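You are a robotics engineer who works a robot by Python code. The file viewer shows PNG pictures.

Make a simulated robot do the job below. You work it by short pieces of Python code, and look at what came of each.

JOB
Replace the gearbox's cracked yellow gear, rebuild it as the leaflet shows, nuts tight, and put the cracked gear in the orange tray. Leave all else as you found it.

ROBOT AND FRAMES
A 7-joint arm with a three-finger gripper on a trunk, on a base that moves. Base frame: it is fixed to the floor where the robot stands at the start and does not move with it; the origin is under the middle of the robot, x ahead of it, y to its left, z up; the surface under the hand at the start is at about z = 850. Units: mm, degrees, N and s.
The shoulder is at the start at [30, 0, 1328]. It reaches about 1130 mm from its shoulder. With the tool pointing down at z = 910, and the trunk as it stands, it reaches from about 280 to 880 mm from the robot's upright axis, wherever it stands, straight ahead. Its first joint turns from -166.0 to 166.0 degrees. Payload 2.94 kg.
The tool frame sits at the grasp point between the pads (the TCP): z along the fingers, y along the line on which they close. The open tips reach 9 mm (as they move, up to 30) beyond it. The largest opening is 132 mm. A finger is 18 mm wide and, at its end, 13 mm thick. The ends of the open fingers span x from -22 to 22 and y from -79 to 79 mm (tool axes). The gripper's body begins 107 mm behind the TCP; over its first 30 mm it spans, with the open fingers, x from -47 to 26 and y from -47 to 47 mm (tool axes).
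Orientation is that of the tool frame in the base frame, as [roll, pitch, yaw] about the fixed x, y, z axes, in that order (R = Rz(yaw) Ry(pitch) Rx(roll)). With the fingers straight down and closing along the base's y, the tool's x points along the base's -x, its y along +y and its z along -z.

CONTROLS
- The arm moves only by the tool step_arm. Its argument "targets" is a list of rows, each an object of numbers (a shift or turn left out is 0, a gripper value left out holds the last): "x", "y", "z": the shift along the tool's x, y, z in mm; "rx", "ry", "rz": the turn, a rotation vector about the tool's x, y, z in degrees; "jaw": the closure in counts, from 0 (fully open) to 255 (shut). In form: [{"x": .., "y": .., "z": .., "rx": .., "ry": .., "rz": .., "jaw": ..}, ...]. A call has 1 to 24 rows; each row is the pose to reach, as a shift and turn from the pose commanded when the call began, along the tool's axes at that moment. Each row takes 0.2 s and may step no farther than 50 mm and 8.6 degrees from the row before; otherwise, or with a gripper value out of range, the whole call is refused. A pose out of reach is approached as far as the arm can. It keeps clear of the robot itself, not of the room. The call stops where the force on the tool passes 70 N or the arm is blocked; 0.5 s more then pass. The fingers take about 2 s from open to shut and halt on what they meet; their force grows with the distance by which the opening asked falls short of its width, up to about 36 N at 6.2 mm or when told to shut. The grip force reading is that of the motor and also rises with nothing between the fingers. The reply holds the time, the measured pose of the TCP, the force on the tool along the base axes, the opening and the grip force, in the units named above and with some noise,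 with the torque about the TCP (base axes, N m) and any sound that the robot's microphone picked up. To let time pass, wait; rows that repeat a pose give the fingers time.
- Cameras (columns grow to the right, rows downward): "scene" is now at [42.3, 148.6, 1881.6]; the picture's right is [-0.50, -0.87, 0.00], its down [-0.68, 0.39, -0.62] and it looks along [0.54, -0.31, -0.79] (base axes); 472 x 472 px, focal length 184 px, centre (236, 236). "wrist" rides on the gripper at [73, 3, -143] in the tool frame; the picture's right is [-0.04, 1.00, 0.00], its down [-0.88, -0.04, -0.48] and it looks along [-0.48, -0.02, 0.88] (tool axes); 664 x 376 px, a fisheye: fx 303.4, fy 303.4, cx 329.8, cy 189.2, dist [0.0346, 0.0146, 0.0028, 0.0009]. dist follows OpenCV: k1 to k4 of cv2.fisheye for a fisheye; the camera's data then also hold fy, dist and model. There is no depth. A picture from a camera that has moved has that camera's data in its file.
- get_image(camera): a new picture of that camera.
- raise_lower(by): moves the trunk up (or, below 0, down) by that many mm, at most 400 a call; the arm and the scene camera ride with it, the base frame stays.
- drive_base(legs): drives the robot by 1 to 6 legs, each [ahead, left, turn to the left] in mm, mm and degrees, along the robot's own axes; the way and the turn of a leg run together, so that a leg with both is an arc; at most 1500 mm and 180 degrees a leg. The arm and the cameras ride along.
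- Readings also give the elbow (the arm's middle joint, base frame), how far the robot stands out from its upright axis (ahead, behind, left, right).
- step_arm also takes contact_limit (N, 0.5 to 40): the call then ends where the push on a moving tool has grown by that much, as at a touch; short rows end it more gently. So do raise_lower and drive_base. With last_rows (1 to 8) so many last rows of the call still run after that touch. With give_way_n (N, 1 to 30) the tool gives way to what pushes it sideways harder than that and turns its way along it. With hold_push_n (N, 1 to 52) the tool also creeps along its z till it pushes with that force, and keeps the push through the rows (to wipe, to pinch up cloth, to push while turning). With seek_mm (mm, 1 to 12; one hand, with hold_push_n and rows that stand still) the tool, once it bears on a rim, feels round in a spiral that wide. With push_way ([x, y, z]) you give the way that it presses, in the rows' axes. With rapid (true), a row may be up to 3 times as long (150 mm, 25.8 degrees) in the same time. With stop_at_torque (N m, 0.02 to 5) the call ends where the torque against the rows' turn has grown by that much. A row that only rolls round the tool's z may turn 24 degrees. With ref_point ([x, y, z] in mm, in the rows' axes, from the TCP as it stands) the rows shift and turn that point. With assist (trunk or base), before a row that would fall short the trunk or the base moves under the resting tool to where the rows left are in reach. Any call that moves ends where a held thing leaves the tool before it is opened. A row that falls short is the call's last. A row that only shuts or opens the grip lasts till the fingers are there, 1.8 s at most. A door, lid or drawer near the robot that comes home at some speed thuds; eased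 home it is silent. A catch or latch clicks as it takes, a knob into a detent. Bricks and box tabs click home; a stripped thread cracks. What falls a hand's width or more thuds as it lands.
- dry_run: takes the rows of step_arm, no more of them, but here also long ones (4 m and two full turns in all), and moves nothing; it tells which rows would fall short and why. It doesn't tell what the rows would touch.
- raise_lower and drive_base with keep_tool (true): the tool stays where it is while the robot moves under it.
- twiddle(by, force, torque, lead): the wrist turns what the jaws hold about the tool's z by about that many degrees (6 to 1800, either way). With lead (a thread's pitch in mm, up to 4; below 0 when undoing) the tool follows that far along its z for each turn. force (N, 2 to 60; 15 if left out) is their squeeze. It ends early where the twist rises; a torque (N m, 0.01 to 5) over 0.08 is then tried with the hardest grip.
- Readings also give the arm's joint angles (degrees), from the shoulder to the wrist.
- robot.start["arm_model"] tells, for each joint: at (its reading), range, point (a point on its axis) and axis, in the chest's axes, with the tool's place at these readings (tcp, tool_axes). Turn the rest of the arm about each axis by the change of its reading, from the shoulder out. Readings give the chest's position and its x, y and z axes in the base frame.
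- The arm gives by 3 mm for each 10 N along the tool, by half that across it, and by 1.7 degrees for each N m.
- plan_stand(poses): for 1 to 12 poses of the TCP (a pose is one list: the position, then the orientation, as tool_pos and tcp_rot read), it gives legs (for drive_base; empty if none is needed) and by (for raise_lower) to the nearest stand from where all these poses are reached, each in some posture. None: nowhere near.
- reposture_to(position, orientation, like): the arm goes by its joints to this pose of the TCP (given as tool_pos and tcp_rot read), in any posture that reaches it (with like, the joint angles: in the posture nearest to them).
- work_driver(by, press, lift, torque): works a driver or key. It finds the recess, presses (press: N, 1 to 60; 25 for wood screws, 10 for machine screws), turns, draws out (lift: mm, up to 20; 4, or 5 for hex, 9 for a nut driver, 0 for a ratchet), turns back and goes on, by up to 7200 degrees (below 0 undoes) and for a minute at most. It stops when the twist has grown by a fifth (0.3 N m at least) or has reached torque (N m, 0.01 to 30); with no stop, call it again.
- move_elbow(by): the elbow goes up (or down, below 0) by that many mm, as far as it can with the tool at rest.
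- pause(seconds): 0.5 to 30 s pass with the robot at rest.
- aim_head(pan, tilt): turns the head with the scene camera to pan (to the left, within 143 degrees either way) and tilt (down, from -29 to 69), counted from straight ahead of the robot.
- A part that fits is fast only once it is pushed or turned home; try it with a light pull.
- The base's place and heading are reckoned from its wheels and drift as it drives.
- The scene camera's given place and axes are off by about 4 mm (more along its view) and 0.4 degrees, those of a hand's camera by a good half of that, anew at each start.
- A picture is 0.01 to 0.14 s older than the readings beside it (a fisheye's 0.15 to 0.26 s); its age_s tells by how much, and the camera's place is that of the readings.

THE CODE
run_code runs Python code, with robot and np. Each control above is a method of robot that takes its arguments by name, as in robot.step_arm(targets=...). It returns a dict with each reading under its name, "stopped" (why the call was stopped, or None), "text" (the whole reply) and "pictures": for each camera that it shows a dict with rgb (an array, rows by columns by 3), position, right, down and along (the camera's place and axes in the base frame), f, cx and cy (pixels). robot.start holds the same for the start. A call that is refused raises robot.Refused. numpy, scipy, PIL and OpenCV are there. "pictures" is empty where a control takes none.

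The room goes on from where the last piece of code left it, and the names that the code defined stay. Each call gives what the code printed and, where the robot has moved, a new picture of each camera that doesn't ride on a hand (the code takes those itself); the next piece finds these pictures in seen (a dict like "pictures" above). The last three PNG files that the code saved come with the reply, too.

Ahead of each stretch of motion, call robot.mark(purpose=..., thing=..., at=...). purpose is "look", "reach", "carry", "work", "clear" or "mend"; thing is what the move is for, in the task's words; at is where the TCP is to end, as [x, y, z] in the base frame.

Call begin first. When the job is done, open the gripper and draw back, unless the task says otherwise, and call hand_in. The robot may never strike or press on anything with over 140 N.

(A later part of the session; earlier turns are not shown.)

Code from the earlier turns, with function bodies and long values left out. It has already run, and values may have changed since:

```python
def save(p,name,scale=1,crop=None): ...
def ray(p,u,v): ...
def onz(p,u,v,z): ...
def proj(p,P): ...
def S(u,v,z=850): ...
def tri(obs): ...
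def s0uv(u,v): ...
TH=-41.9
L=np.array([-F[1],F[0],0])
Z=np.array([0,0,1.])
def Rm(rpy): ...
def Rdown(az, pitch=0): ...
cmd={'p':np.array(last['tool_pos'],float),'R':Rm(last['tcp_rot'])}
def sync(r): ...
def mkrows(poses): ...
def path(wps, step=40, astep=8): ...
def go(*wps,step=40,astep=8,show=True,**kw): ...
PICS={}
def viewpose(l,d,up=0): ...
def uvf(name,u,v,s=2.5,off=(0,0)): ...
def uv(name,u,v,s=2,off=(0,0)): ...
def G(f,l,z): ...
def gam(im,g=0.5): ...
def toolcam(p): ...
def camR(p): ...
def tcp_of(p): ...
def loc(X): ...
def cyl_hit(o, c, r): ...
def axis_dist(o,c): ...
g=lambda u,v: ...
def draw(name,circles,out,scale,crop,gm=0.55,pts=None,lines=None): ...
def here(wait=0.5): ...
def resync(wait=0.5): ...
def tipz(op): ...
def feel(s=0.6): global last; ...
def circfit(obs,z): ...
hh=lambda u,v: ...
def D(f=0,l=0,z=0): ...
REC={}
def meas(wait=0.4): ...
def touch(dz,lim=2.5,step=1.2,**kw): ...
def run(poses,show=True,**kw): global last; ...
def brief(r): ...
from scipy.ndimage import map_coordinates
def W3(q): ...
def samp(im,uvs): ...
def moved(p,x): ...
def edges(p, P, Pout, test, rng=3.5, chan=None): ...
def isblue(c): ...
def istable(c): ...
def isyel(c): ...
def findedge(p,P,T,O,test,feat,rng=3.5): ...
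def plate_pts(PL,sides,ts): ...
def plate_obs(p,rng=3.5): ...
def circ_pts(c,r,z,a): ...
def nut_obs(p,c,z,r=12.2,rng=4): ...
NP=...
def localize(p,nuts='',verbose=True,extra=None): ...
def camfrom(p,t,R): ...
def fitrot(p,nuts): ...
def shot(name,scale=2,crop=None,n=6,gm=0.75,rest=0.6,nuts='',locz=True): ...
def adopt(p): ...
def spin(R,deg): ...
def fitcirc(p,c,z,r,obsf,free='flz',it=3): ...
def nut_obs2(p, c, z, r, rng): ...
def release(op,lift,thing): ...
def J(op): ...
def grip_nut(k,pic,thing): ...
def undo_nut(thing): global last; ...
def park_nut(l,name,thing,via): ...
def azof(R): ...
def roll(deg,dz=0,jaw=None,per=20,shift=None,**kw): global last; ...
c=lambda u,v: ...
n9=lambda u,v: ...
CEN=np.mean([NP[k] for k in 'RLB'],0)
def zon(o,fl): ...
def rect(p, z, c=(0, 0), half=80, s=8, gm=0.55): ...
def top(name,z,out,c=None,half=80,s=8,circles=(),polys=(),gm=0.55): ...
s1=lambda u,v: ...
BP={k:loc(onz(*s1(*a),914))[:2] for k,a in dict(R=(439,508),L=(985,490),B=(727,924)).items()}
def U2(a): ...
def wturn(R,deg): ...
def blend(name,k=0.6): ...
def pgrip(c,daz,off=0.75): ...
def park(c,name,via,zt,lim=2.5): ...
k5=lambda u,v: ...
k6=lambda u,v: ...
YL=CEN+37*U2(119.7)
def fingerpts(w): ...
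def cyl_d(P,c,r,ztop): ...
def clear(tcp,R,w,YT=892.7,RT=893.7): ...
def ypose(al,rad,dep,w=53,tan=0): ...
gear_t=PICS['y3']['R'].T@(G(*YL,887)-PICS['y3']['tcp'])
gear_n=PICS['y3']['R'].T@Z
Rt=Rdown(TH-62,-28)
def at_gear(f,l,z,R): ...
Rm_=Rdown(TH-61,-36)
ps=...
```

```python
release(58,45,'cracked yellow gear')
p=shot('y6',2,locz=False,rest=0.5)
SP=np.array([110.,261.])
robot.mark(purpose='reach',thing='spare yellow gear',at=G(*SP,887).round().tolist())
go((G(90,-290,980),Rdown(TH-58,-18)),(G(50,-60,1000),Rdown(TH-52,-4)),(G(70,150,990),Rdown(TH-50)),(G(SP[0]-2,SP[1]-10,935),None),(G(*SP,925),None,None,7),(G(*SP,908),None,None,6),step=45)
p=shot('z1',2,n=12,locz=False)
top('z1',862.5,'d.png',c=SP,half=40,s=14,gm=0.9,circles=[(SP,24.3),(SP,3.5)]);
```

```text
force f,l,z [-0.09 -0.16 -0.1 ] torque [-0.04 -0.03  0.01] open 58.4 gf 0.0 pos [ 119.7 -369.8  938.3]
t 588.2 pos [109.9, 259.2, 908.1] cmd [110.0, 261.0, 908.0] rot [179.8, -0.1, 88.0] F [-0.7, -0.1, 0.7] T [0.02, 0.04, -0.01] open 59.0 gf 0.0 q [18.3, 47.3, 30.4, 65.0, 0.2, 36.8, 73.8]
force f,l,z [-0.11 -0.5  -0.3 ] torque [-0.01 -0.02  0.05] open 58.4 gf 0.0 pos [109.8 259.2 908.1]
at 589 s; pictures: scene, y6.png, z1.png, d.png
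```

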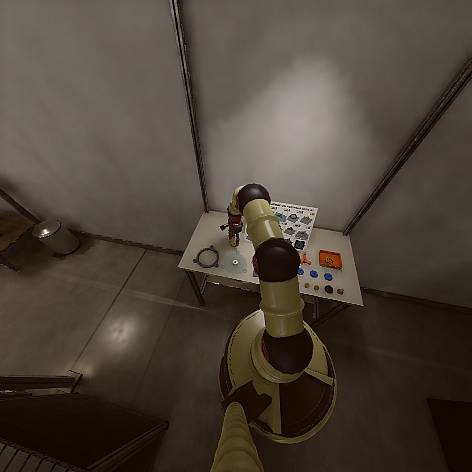

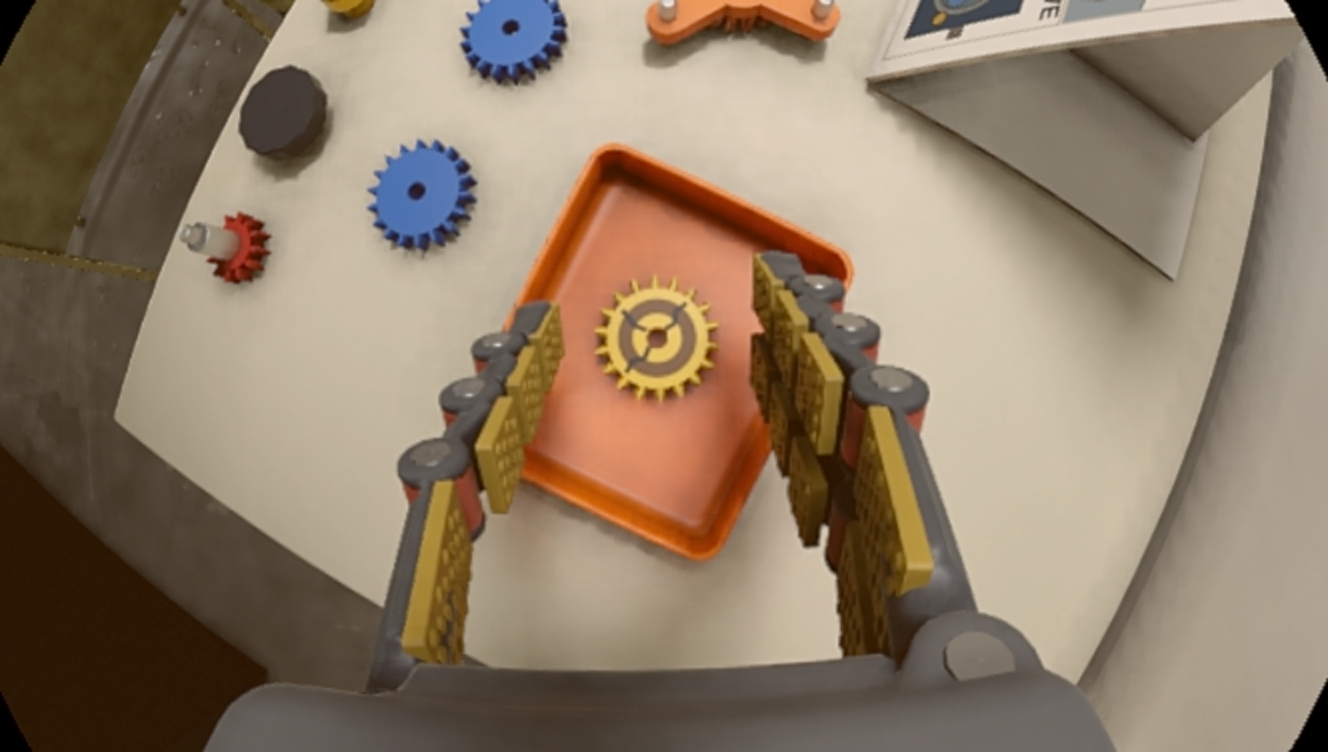

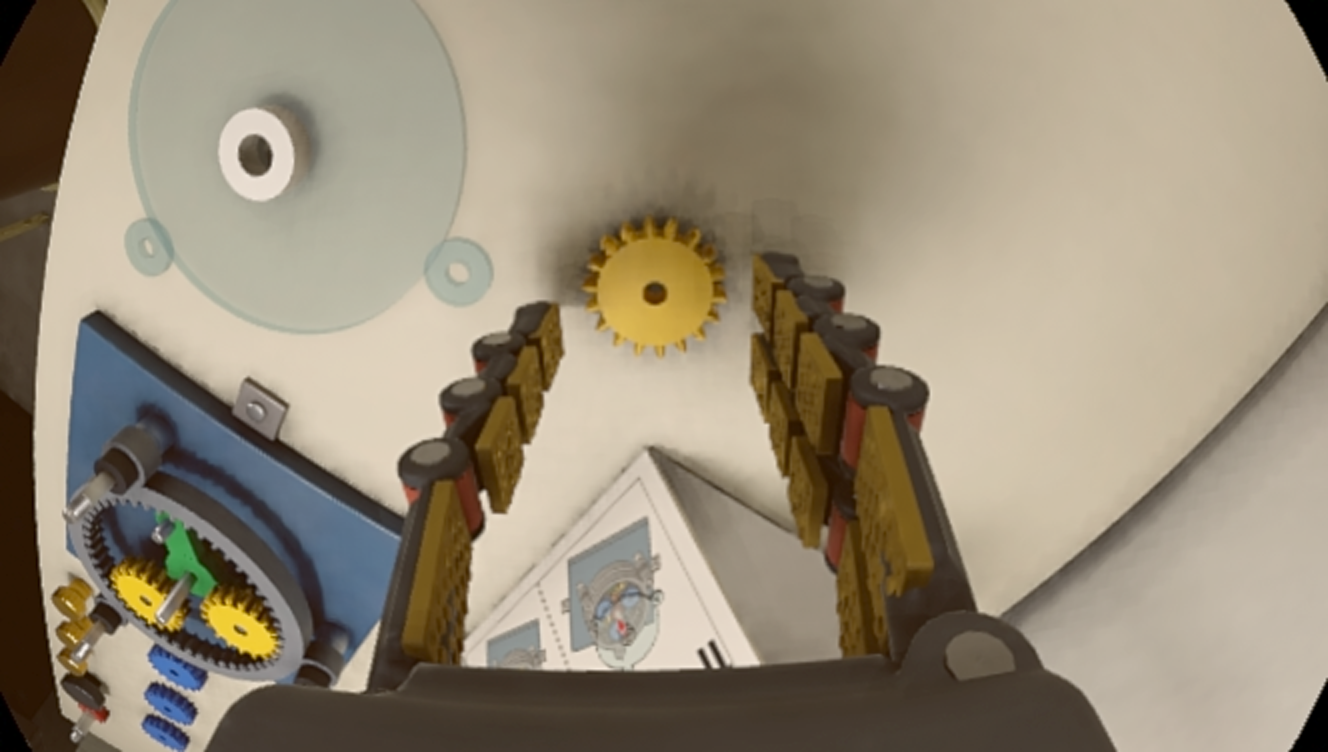

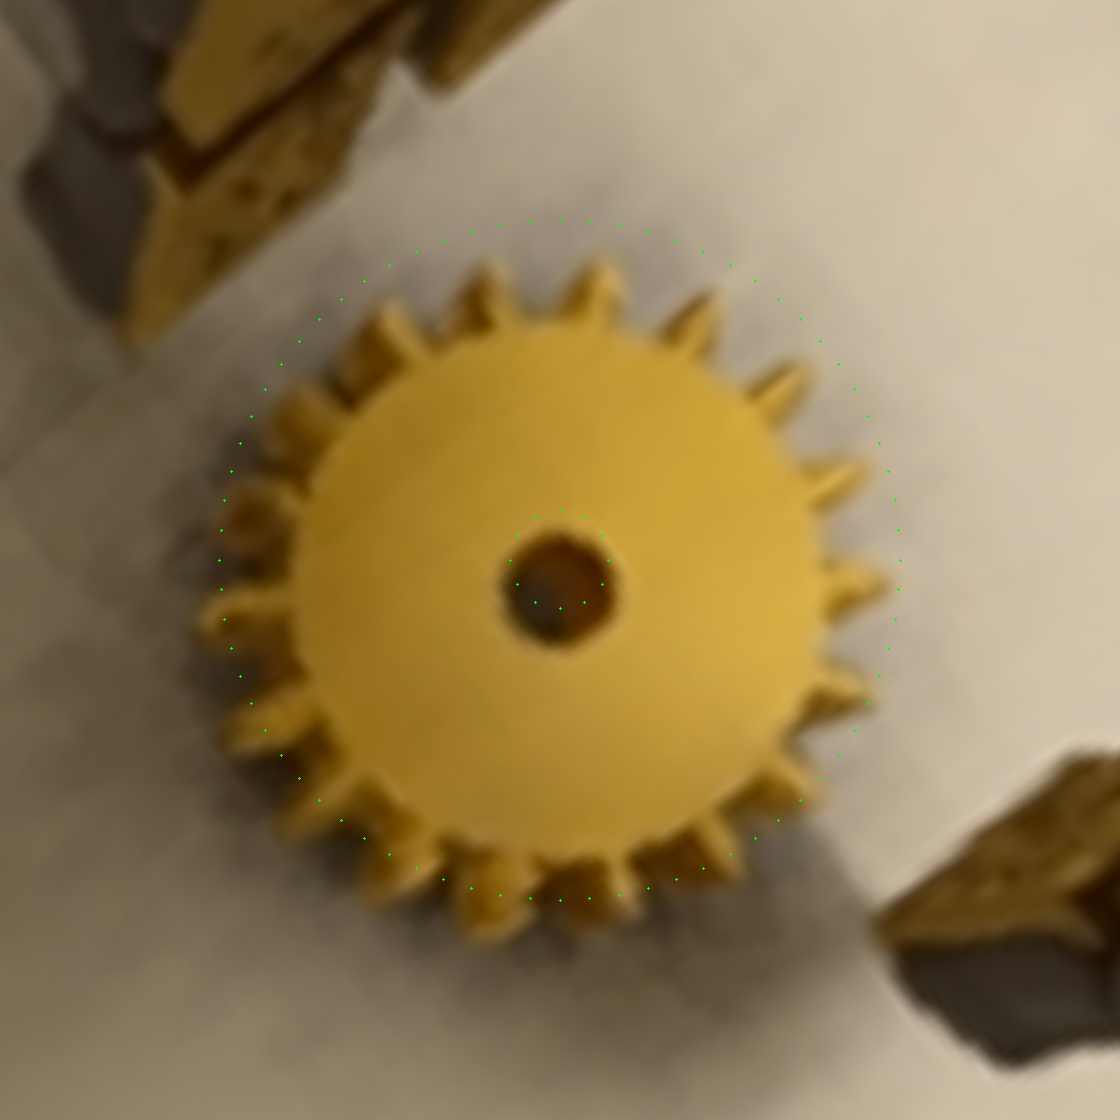

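```python
def gearfit(p,c,z,kind='y',r0=19.0,nt=18,rr=(20,22.5),verbose=True):
    c=np.array(c,float); im=p['rgb'].astype(float)
    feat=(lambda k:k[...,0]+k[...,1]-2*k[...,2]) if kind=='y' else (lambda k:2*k[...,2]-k[...,0]-k[...,1]) if kind=='b' else (lambda k:2*k[...,0]-k[...,1]-k[...,2])
    def polar(c,rs,a): return samp(im,proj(p,W3(np.stack([c[0]+rs[:,None]*np.cos(a),c[1]+rs[:,None]*np.sin(a),np.zeros((len(rs),len(a)))+z],-1))))
    a=np.linspace(0,2*np.pi,180,endpoint=False)
    # bore: strongest radial step from dark hole to the face
    def score(c):
        v=polar(c,np.array([3.2,4.8,18.2,19.8]),a).sum(-1); return -(np.mean(np.abs(v[1]-v[0]))+np.mean(np.clip(v[2]-v[3],0,None)))
    best=min(((score(c+[i,j]),i,j) for i in np.arange(-4,4.1,.5) for j in np.arange(-4,4.1,.5))); c=c+best[1:]
    best=min(((score(c+[i,j]),i,j) for i in np.arange(-.5,.51,.1) for j in np.arange(-.5,.51,.1))); c=c+best[1:]
    a=np.linspace(0,2*np.pi,720,endpoint=False); v=feat(polar(c,np.linspace(*rr,6),a)).mean(0)
    h=(v*np.exp(1j*nt*a)).mean(); ph=np.degrees(np.angle(h))/nt
    if verbose: print('  gear centre',c.round(2),'phase',round(ph,1),'amp',round(abs(h),1))
    return c,ph
c_,ph=gearfit(PICS['z1'],SP,862)
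gearfit(PICS['y2'],YL,892.7); gearfit(PICS['b1'],BP['L'],914.5,'b');
daz=(ph+20)%20+20-90; print(daz)
adopt(PICS['z1'])
g_=pgrip(c_,daz)
go((G(*g_,896),Rdown(TH+daz)),(G(*g_,885),None),step=4,astep=3)
p=shot('z2',4,(190,60,470,300),gm=0.9,locz=False); gearfit(p,c_,862); print(loc(p['tcp']),g_)
```

```text
gear centre [107.9 260.9] phase -8.1 amp 21.2
  gear centre [-18.5   33.98] phase -0.2 amp 35.7
  gear centre [-18.54  34.41] phase -0.2 amp 19.6
-58.12617118512341
t 590.6 pos [108.2, 262.2, 885.3] cmd [107.3, 260.5, 885.0] rot [180.0, -0.1, 80.1] F [0.1, 0.1, 0.7] T [-0.0, -0.01, -0.01] open 58.4 gf 0.0 q [18.1, 49.9, 30.6, 63.4, 0.3, 35.8, 82.0]
force f,l,z [-0.34  0.22 -0.23] torque [-0.01  0.01  0.01] open 58.8 gf 0.0 pos [108.  262.  885.6]
  gear centre [107.3 261.2] phase -8.0 amp 20.8
[108.02054784 262.0403237  885.6       ] [107.26309027 260.50396213]
at 591 s; pictures: scene, z2.png
```

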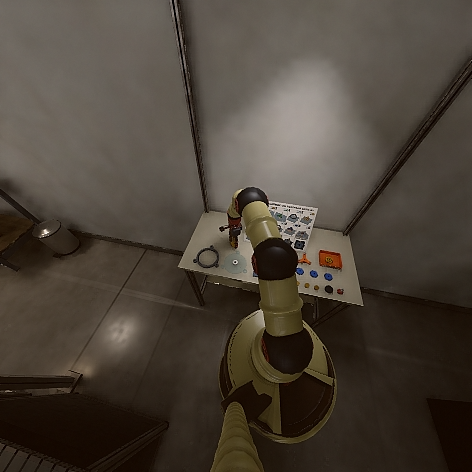

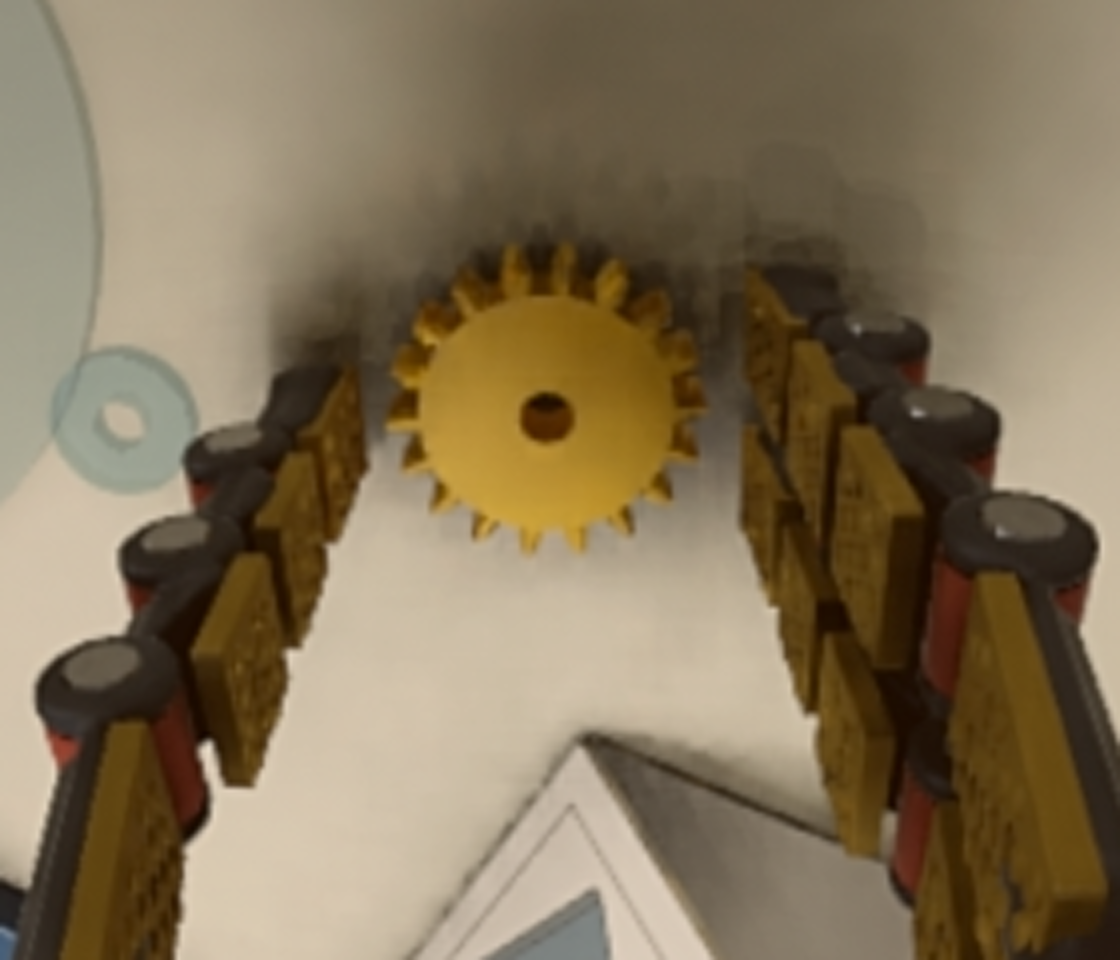

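```python
go((D(-0.8,-0.7,-0.7),None,J(55)),(None,None,255))
def inhand(p,c,z,kind):
    c,ph=gearfit(p,c,z,kind)
    t=p['R'].T@(G(c[0],c[1],z)-p['tcp']); yaw=(ph-(azof(p['R'])-TH+90)+10)%20-10
    print('  in hand',t.round(2),'tooth vs +y',round(yaw,1)); return t,yaw
p=shot('z3',4,(190,60,470,300),gm=0.9,locz=False)
IH,IY=inhand(p,c_,861.9,'y')
robot.mark(purpose='carry',thing='spare yellow gear',at=G(*YL,922).round().tolist())
daz=-50-IY; Rg=Rdown(TH+daz)
tg=G(*YL,892.7)-Rg@IH; print('seat TCP',loc(tg))
go((D(z=20),None,None,10),(G(80,215,965),None),(G(10,90,985),Rg),(tg+62*Z+8*L,None),(tg+45*Z,None,None,9),(tg+24*Z,None,None,6),step=40)
p=shot('z4',4,(170,20,490,300),gm=0.8,n=12)
```

```text
t 592.6 pos [107.7, 261.1, 884.5] cmd [106.5, 259.8, 884.3] rot [179.6, 0.0, 80.1] F [-0.4, -0.3, 2.0] T [-0.0, -0.03, -0.03] open 47.5 gf 34.2 q [18.1, 49.5, 30.8, 63.8, 0.3, 35.2, 81.9]
force f,l,z [-0.59  0.17  2.5 ] torque [-0.02 -0.04  0.02] open 47.5 gf 34.4 pos [107.7 261.1 884.4]
  gear centre [108.2 261.2] phase -8.4 amp 18.9
  in hand [-0.16  0.35 22.5 ] tooth vs +y -0.4
seat TCP [-18.27456106  33.57180712 915.20299478]
t 597.0 pos [-16.8, 35.7, 940.6] cmd [-18.3, 33.6, 939.2] rot [180.0, 0.2, 88.5] F [-0.0, -0.1, 0.0] T [0.01, 0.01, 0.02] open 47.5 gf 33.8 q [36.0, 23.2, 43.3, 93.0, -0.3, 20.0, 56.2]
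force f,l,z [-0.04  0.19 -0.17] torque [ 0.03  0.01 -0.01] open 47.5 gf 34.4 pos [-17.   35.6 940.5]
  loc: corr [-0.71  0.01 -0.59 -0.02  0.02  0.05] n [34 36 52 36] med 0.07 TCP [-17.72  35.61 939.94] cmd [-18.27  33.57 939.2 ]
at 598 s; pictures: scene, z3.png, z4.png
```

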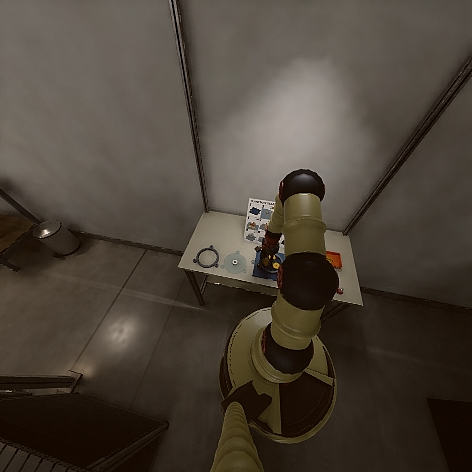

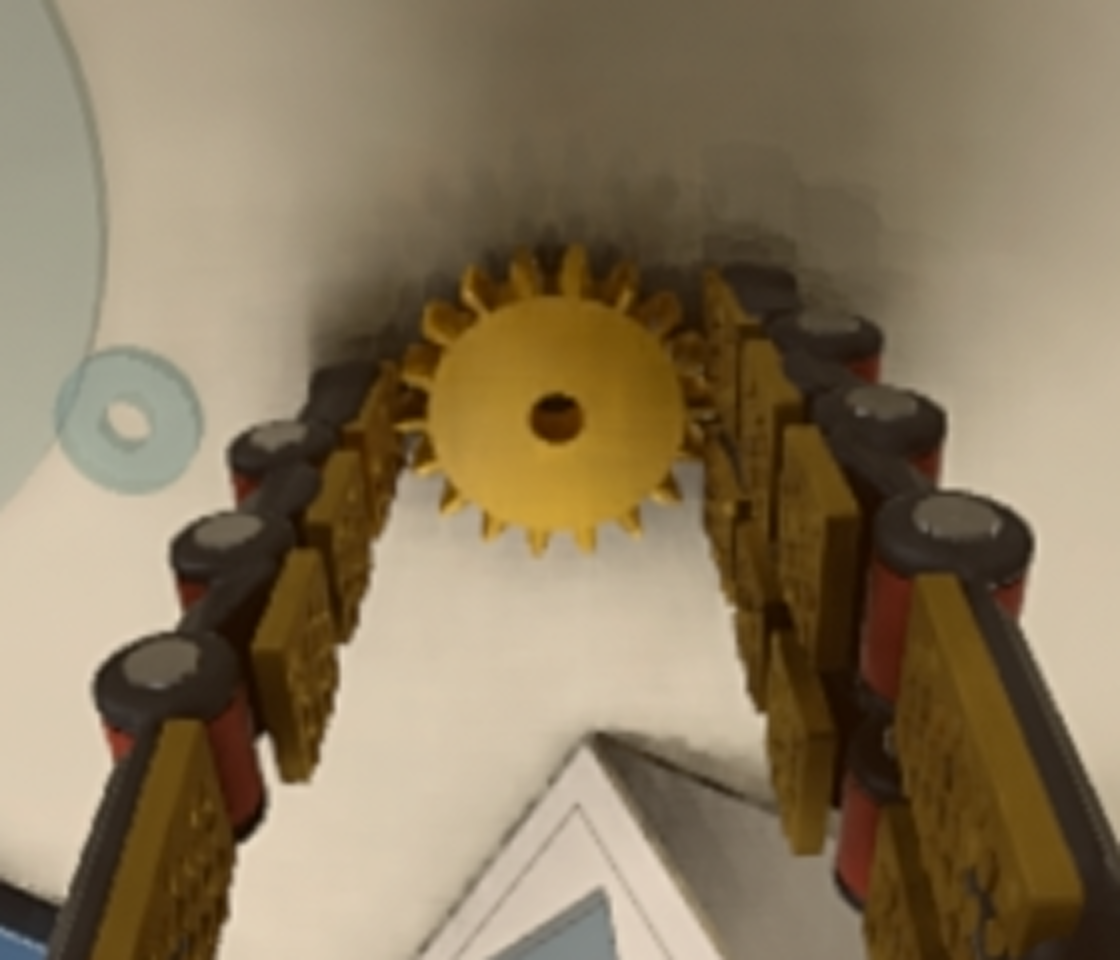

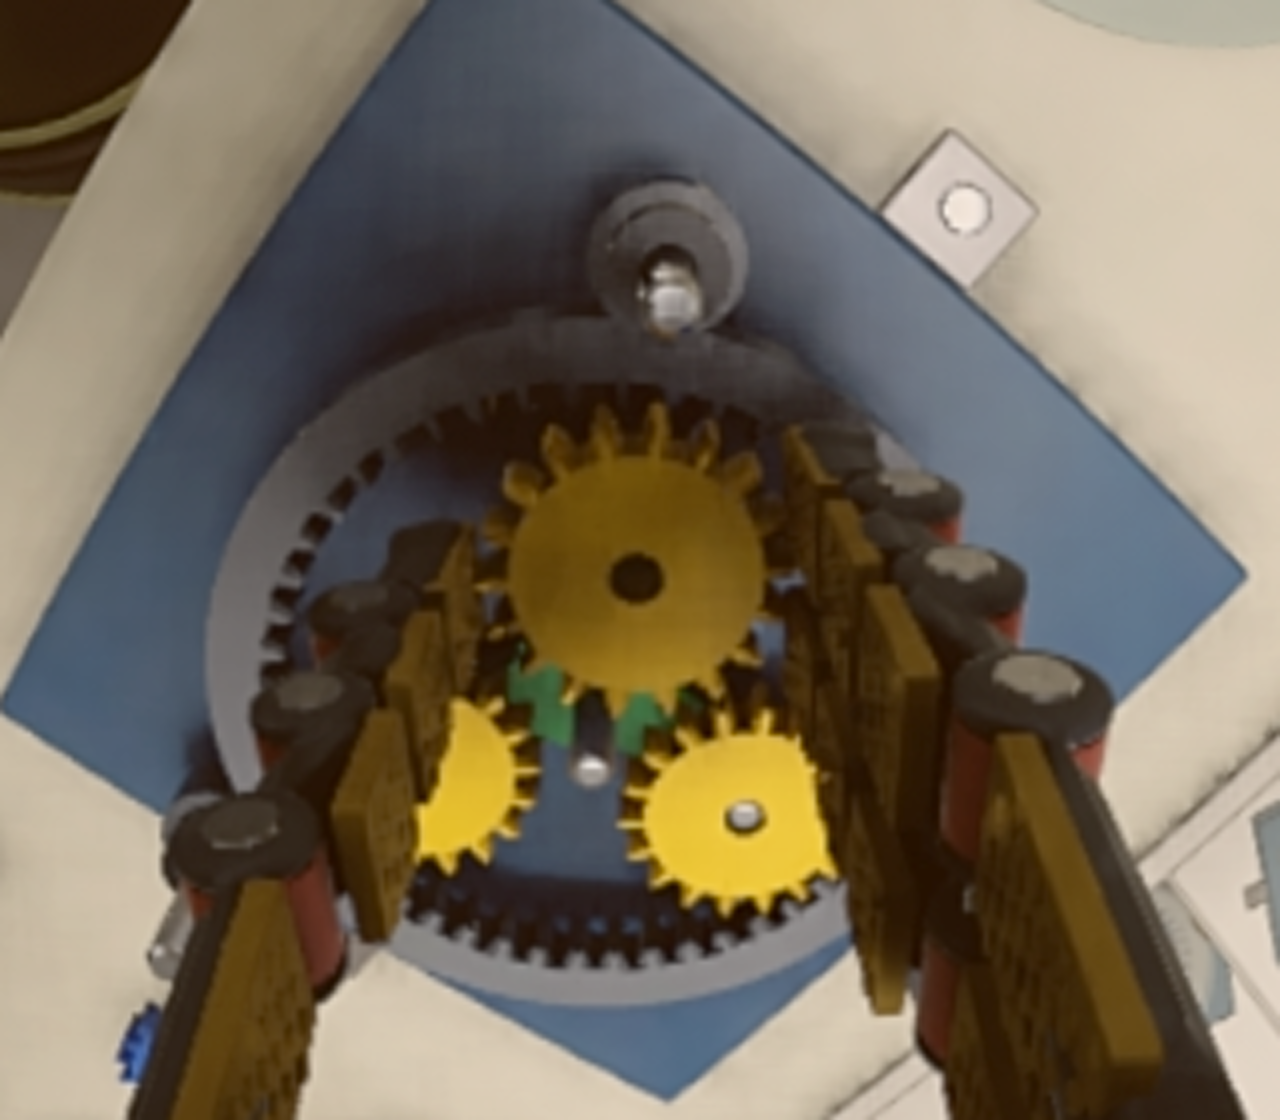

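```python
p=PICS['z4']; print('pinB',loc(onz(*uv('z4',744,816,4,(170,20)),892.3)).round(2), 'was',loc(onz(*uv('y2',781,769,4,(190,60)),892.3)).round(2))
def held(p,t): return loc(p['tcp']+p['R']@t)
h=held(p,IH); gearfit(p,h[:2],h[2]); print(h)
YLt=np.array([-18.2,33.8])
def align(pic,t,target,dz,k=0.8,step=2.5,**kw):
    e=np.array(target)-held(PICS[pic],t)[:2]
    go((D(k*e[0],k*e[1],dz*0.4),None),(D(k*e[0],k*e[1],dz),None),step=step,**kw)
align('z4',IH,YLt,-10)
p=shot('z5',0); print('held',held(p,IH).round(2),'target',YLt)
```

```text
pinB [ 36.63   0.33 892.3 ] was [ 37.4    1.32 892.3 ]
  gear centre [-17.07  35.67] phase 0.3 amp 17.3
[-17.26501664  35.66971782 917.4372634 ]
t 598.9 pos [-18.6, 32.7, 931.9] cmd [-19.0, 32.1, 929.2] rot [179.9, 0.2, 88.5] F [0.5, 0.6, -0.7] T [-0.01, 0.02, -0.01] open 47.5 gf 34.5 q [36.3, 24.1, 43.8, 92.5, -0.3, 19.1, 55.9]
force f,l,z [-0.21 -0.3  -0.59] torque [0. 0. 0.] open 47.5 gf 33.7 pos [-18.7  32.8 932. ]
  loc: corr [-0.13  0.34 -1.15 -0.04  0.03  0.04] n [36 32 50 35] med 0.08 TCP [-18.76  33.05 930.91] cmd [-19.02  32.08 929.2 ]
held [-18.31  33.1  908.41] target [-18.2  33.8]
at 600 s; pictures: scene
```

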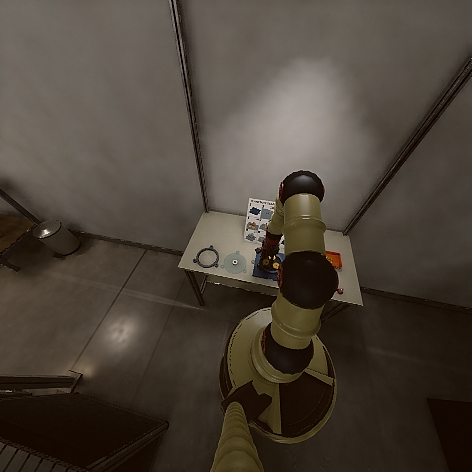

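```python
def blob(p,c,z,r=3.2,sgn=1):
    # centre of a bright round pin top near c
    im=p['rgb'].astype(float).min(-1); a=np.linspace(0,2*np.pi,32,endpoint=False); c=np.array(c,float)
    def ring(c,rr): 
        U=proj(p,W3(np.stack([c[0]+rr*np.cos(a),c[1]+rr*np.sin(a),a*0+z],-1))); return map_coordinates(im,[U[:,1],U[:,0]],order=1)
    sc=lambda c: -sgn*(ring(c,r-0.9).mean()-ring(c,r+0.5).mean())
    b=min((sc(c+[i,j]),i,j) for i in np.arange(-3,3.1,.4) for j in np.arange(-3,3.1,.4)); c=c+b[1:]
    b=min((sc(c+[i,j]),i,j) for i in np.arange(-.4,.41,.1) for j in np.arange(-.4,.41,.1)); return (c+b[1:]).round(2)
for n in ('y1','y2','y4','z4','z5'):
    p=PICS[n]; print(n,'axle',blob(p,CEN,912,2.8),'studL',blob(p,NP['L'],929.3,3.3),'pinB',blob(p,(37.4,1.3),892.3,2.8),gearfit(p,(37.4,1.3),892.7,verbose=False))
top('z5',892.7,'d.png',half=80,s=8,circles=[(CEN,57),(CEN+37*U2(-.3),19),(CEN+37*U2(-.3),3),(CEN+37*U2(239.7),19)]);
```

```text
y1 axle [0.63 1.44] studL [-40.88  74.03] pinB [37.3  1.2] (array([37.2,  0.9]), np.float64(-1.039651498540058))
y2 axle [0.53 1.14] studL [-43.48  76.43] pinB [37.2  1.1] (array([37. ,  0.7]), np.float64(-0.7649123758596716))
y4 axle [0.33 1.24] studL [-43.48  76.43] pinB [36.6 -0.1] (array([36.9, -0.1]), np.float64(0.7817616197603183))
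z4 axle [0.03 1.44] studL [-39.88  72.73] pinB [36.6  0.5] (array([37. , -0.1]), np.float64(0.34583212818890446))
z5 axle [0.03 1.44] studL [-40.08  72.43] pinB [36.7  0.6] (array([37. , -0.1]), np.float64(-0.03779454451132422))
at 600 s; pictures: d.png
```

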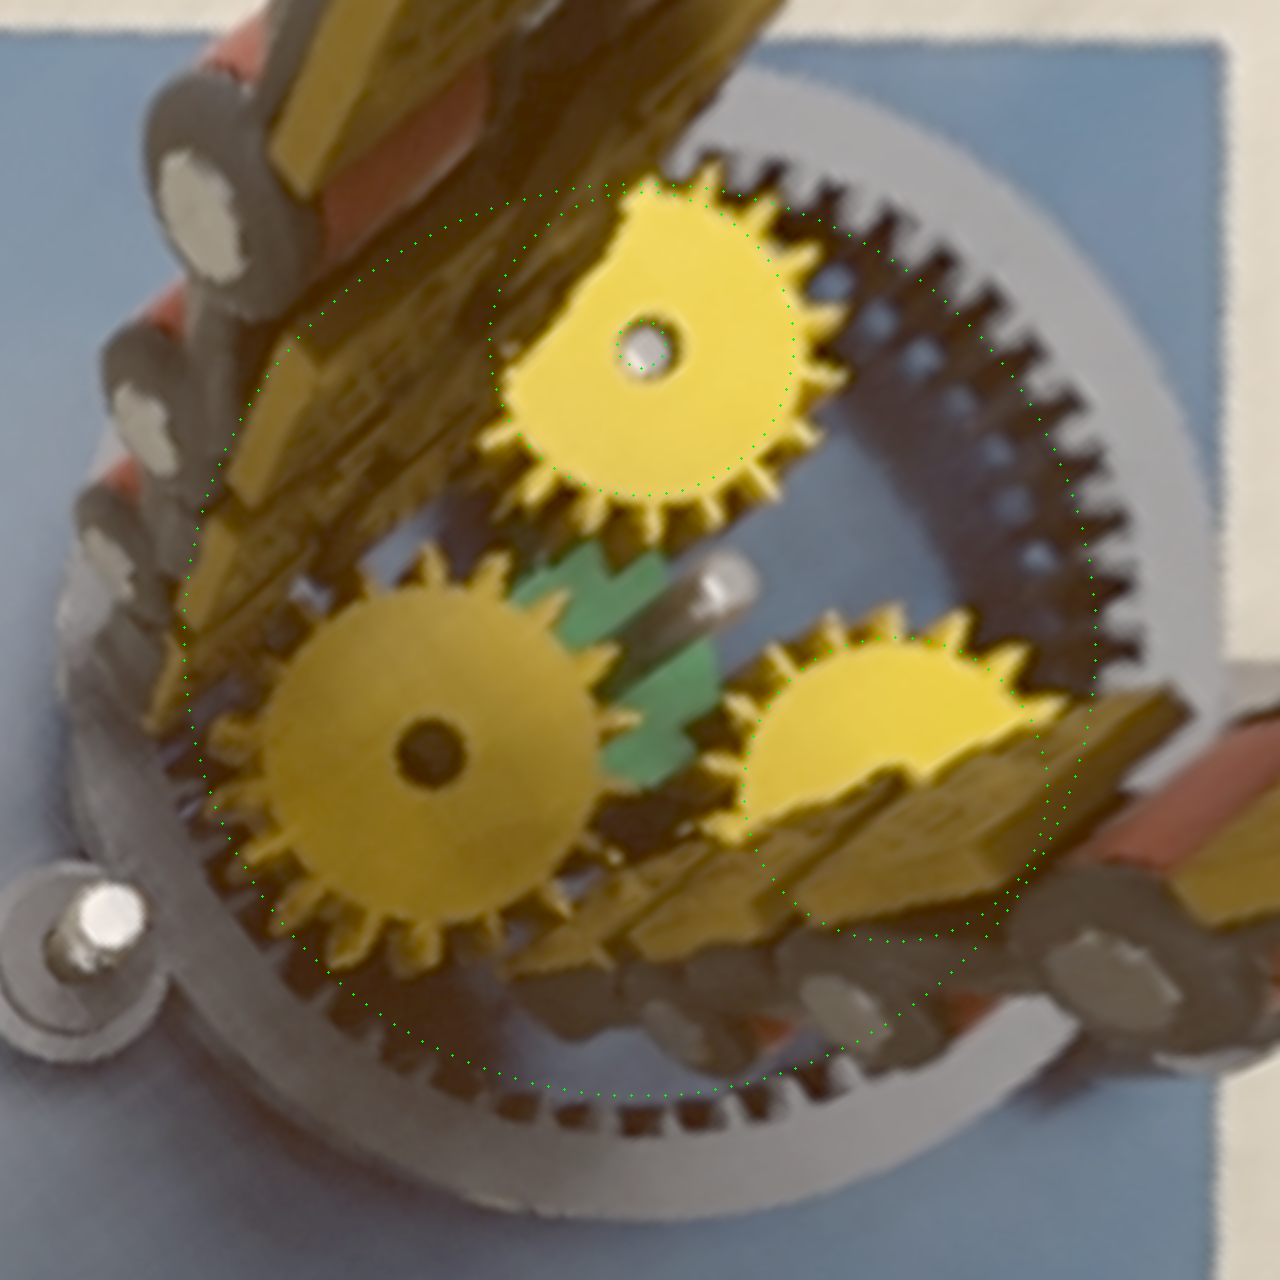

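```python
YLt=np.array([-17.4,33.95])
e=YLt-held(PICS['z5'],IH)[:2]
go((D(0.9*e[0],0.9*e[1],-1.5),wturn(cmd['R'],0.7)),(D(0.9*e[0],0.9*e[1],-11),None),step=1.0,contact_limit=4)
p=shot('z6',4,(170,20,490,300),gm=0.7); print('held',held(p,IH).round(2),'target',YLt)
```

```text
t 601.7 pos [-16.8, 35.2, 923.0] cmd [-18.2, 32.8, 923.0] rot [-180.0, 0.1, 89.0] F [-0.3, 0.2, -0.2] T [0.04, 0.01, 0.04] open 47.5 gf 33.8 q [36.2, 25.2, 43.9, 91.7, -0.2, 18.8, 55.3]
  >> stopped in row 9: the force on the tool changed by as much as was asked; the commanded pose now lies on the row's line, as far along as the tool got
force f,l,z [-0.83 -1.19  0.24] torque [-0.07  0.05  0.03] open 47.5 gf 34.1 pos [-16.9  35.5 923.1]
  loc: corr [-0.64 -1.22  0.1  -0.01 -0.01  0.03] n [38 36 50 34] med 0.08 TCP [-17.49  34.27 923.22] cmd [-18.21  32.84 923.  ]
held [-17.1   34.29 900.71] target [-17.4   33.95]
at 602 s; pictures: scene, z6.png
```

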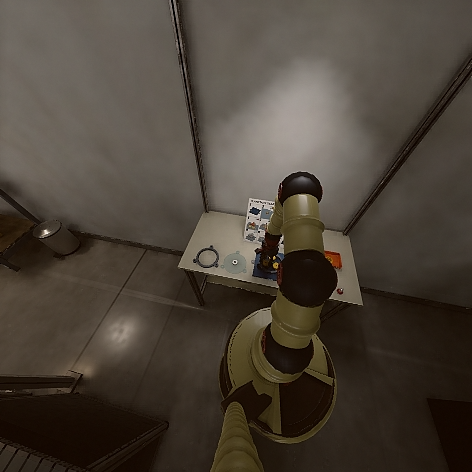

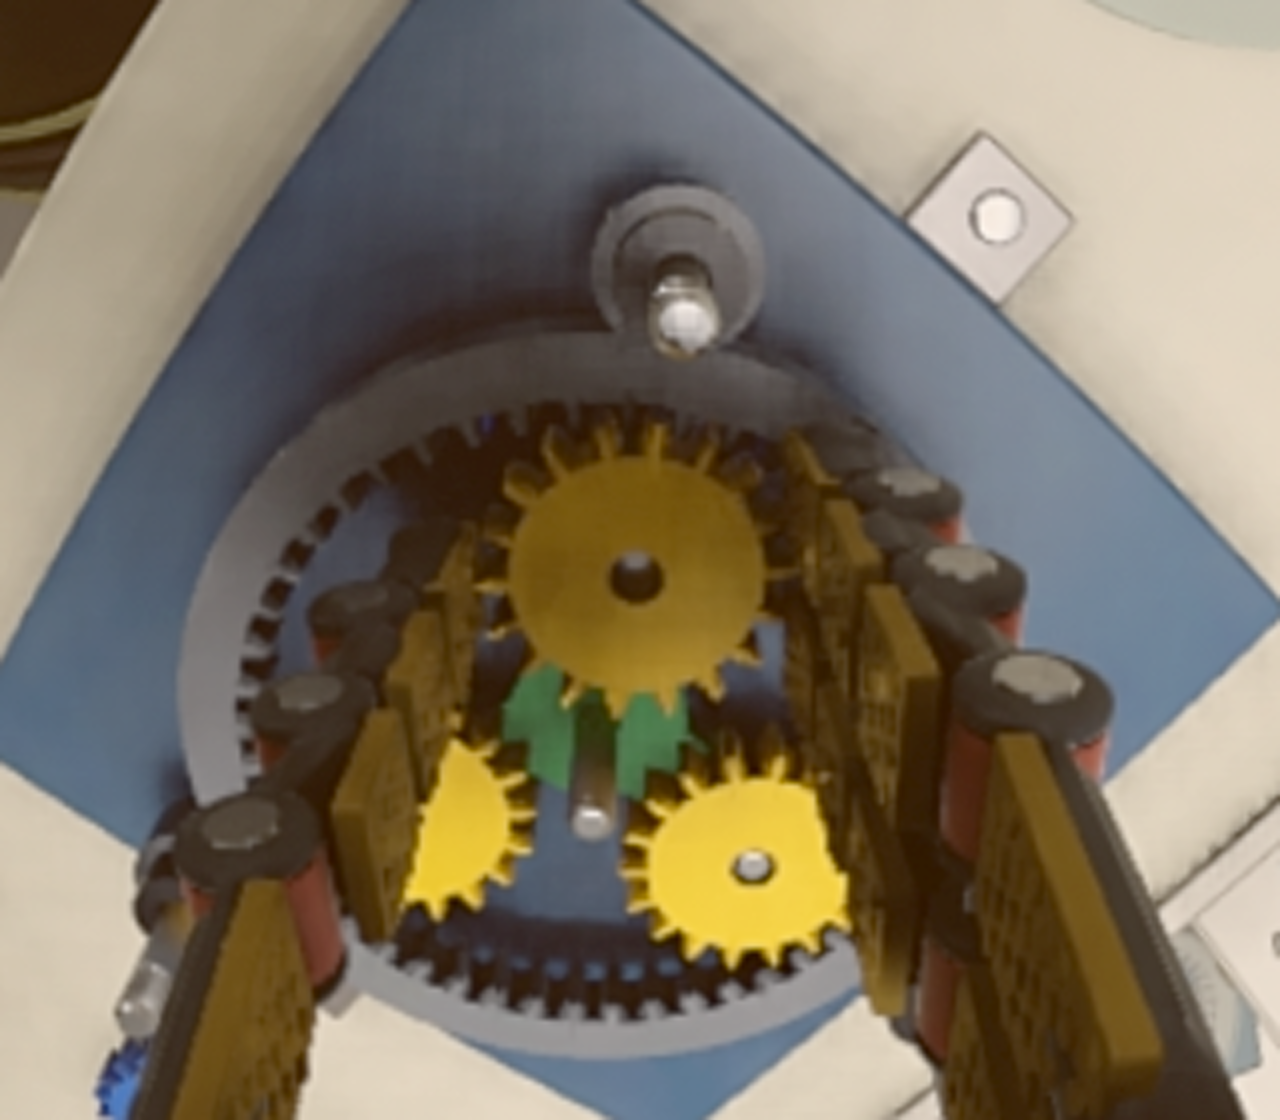

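```python
robot.mark(purpose='clear',thing='spare yellow gear',at=D(z=20).round().tolist())
go((None,None,J(56)))
go((D(z=20),None),step=10,show=False)
p=shot('z7',4,(170,20,490,300),gm=0.7,n=12)
for z in (892.7,896): print(z,gearfit(p,YLt,z),blob(p,YLt,892.3,2.8))
```

```text
t 603.1 pos [-16.5, 35.5, 923.3] cmd [-18.2, 32.8, 923.0] rot [-179.8, 0.2, 89.1] F [0.7, 0.5, 0.0] T [0.04, 0.02, 0.01] open 56.5 gf 0.0 q [36.0, 25.2, 43.8, 91.7, -0.6, 19.1, 55.9]
  >> mean force: [-1.46, -0.45, 0.08]
force f,l,z [-0.   -0.22 -0.1 ] torque [-0.02  0.02 -0.02] open 56.5 gf 0.1 pos [-18.4  33.4 942. ]
  loc: corr [-0.1  -0.4   0.4   0.01 -0.02 -0.  ] n [33 36 51 37] med 0.07 TCP [-18.47  33.   942.38] cmd [-18.21  32.84 943.  ]
  gear centre [-16.6   33.45] phase 1.7 amp 18.8
892.7 (array([-16.6 ,  33.45]), np.float64(1.7151723312019227)) [-17.1   34.15]
  gear centre [-17.4   34.55] phase 1.6 amp 19.4
896 (array([-17.4 ,  34.55]), np.float64(1.6267735519054574)) [-17.1   34.15]
at 605 s; pictures: scene, z7.png
```

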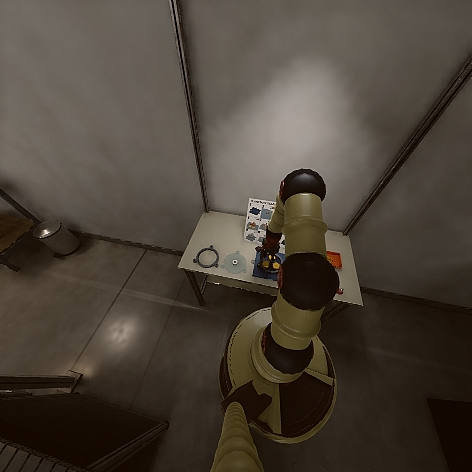

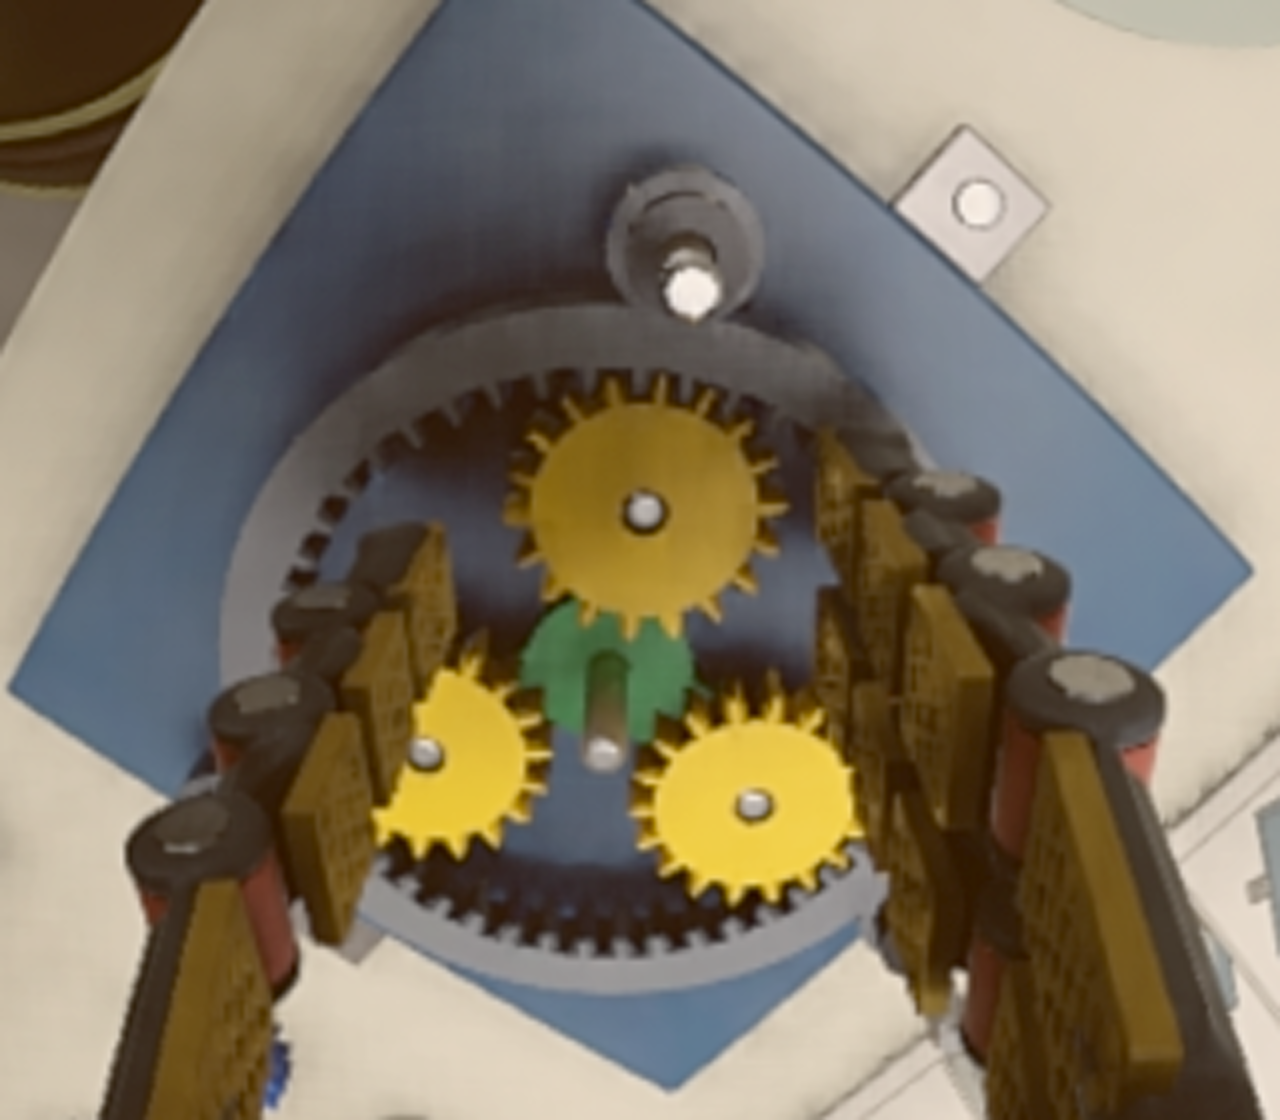

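```python
blend('z7',0.5)
pk,Rk=REC['carrier_table']; Rk=Rdown(TH+29.6)
robot.mark(purpose='reach',thing='orange carrier',at=pk.round().tolist())
go((D(z=30),None,J(70)),(G(25,-80,985),Rdown(TH-5)),(pk+62*Z+15*L,Rk),(pk+45*Z,None,None,10),(pk+28*Z,None,None,6),step=40,astep=8.4)
p=shot('k7',2,n=12,locz=False)
KC=np.array([78,-204.])
top('k7',872,'d.png',c=KC,half=60,s=10,gm=0.8,circles=[(KC,4)]);
```

```text
t 608.6 pos [73.4, -191.1, 920.7] cmd [70.9, -192.6, 921.1] rot [180.0, 0.3, 167.7] F [0.8, -0.3, -0.8] T [-0.01, 0.01, 0.02] open 70.4 gf 0.1 q [58.9, 37.1, 36.4, 76.4, 0.5, 29.6, -46.6]
force f,l,z [-0.16  0.13  0.02] torque [ 0.03 -0.02 -0.02] open 70.4 gf 0.0 pos [  73.3 -190.8  920.9]
at 609 s; pictures: scene, k7.png, d.png
```

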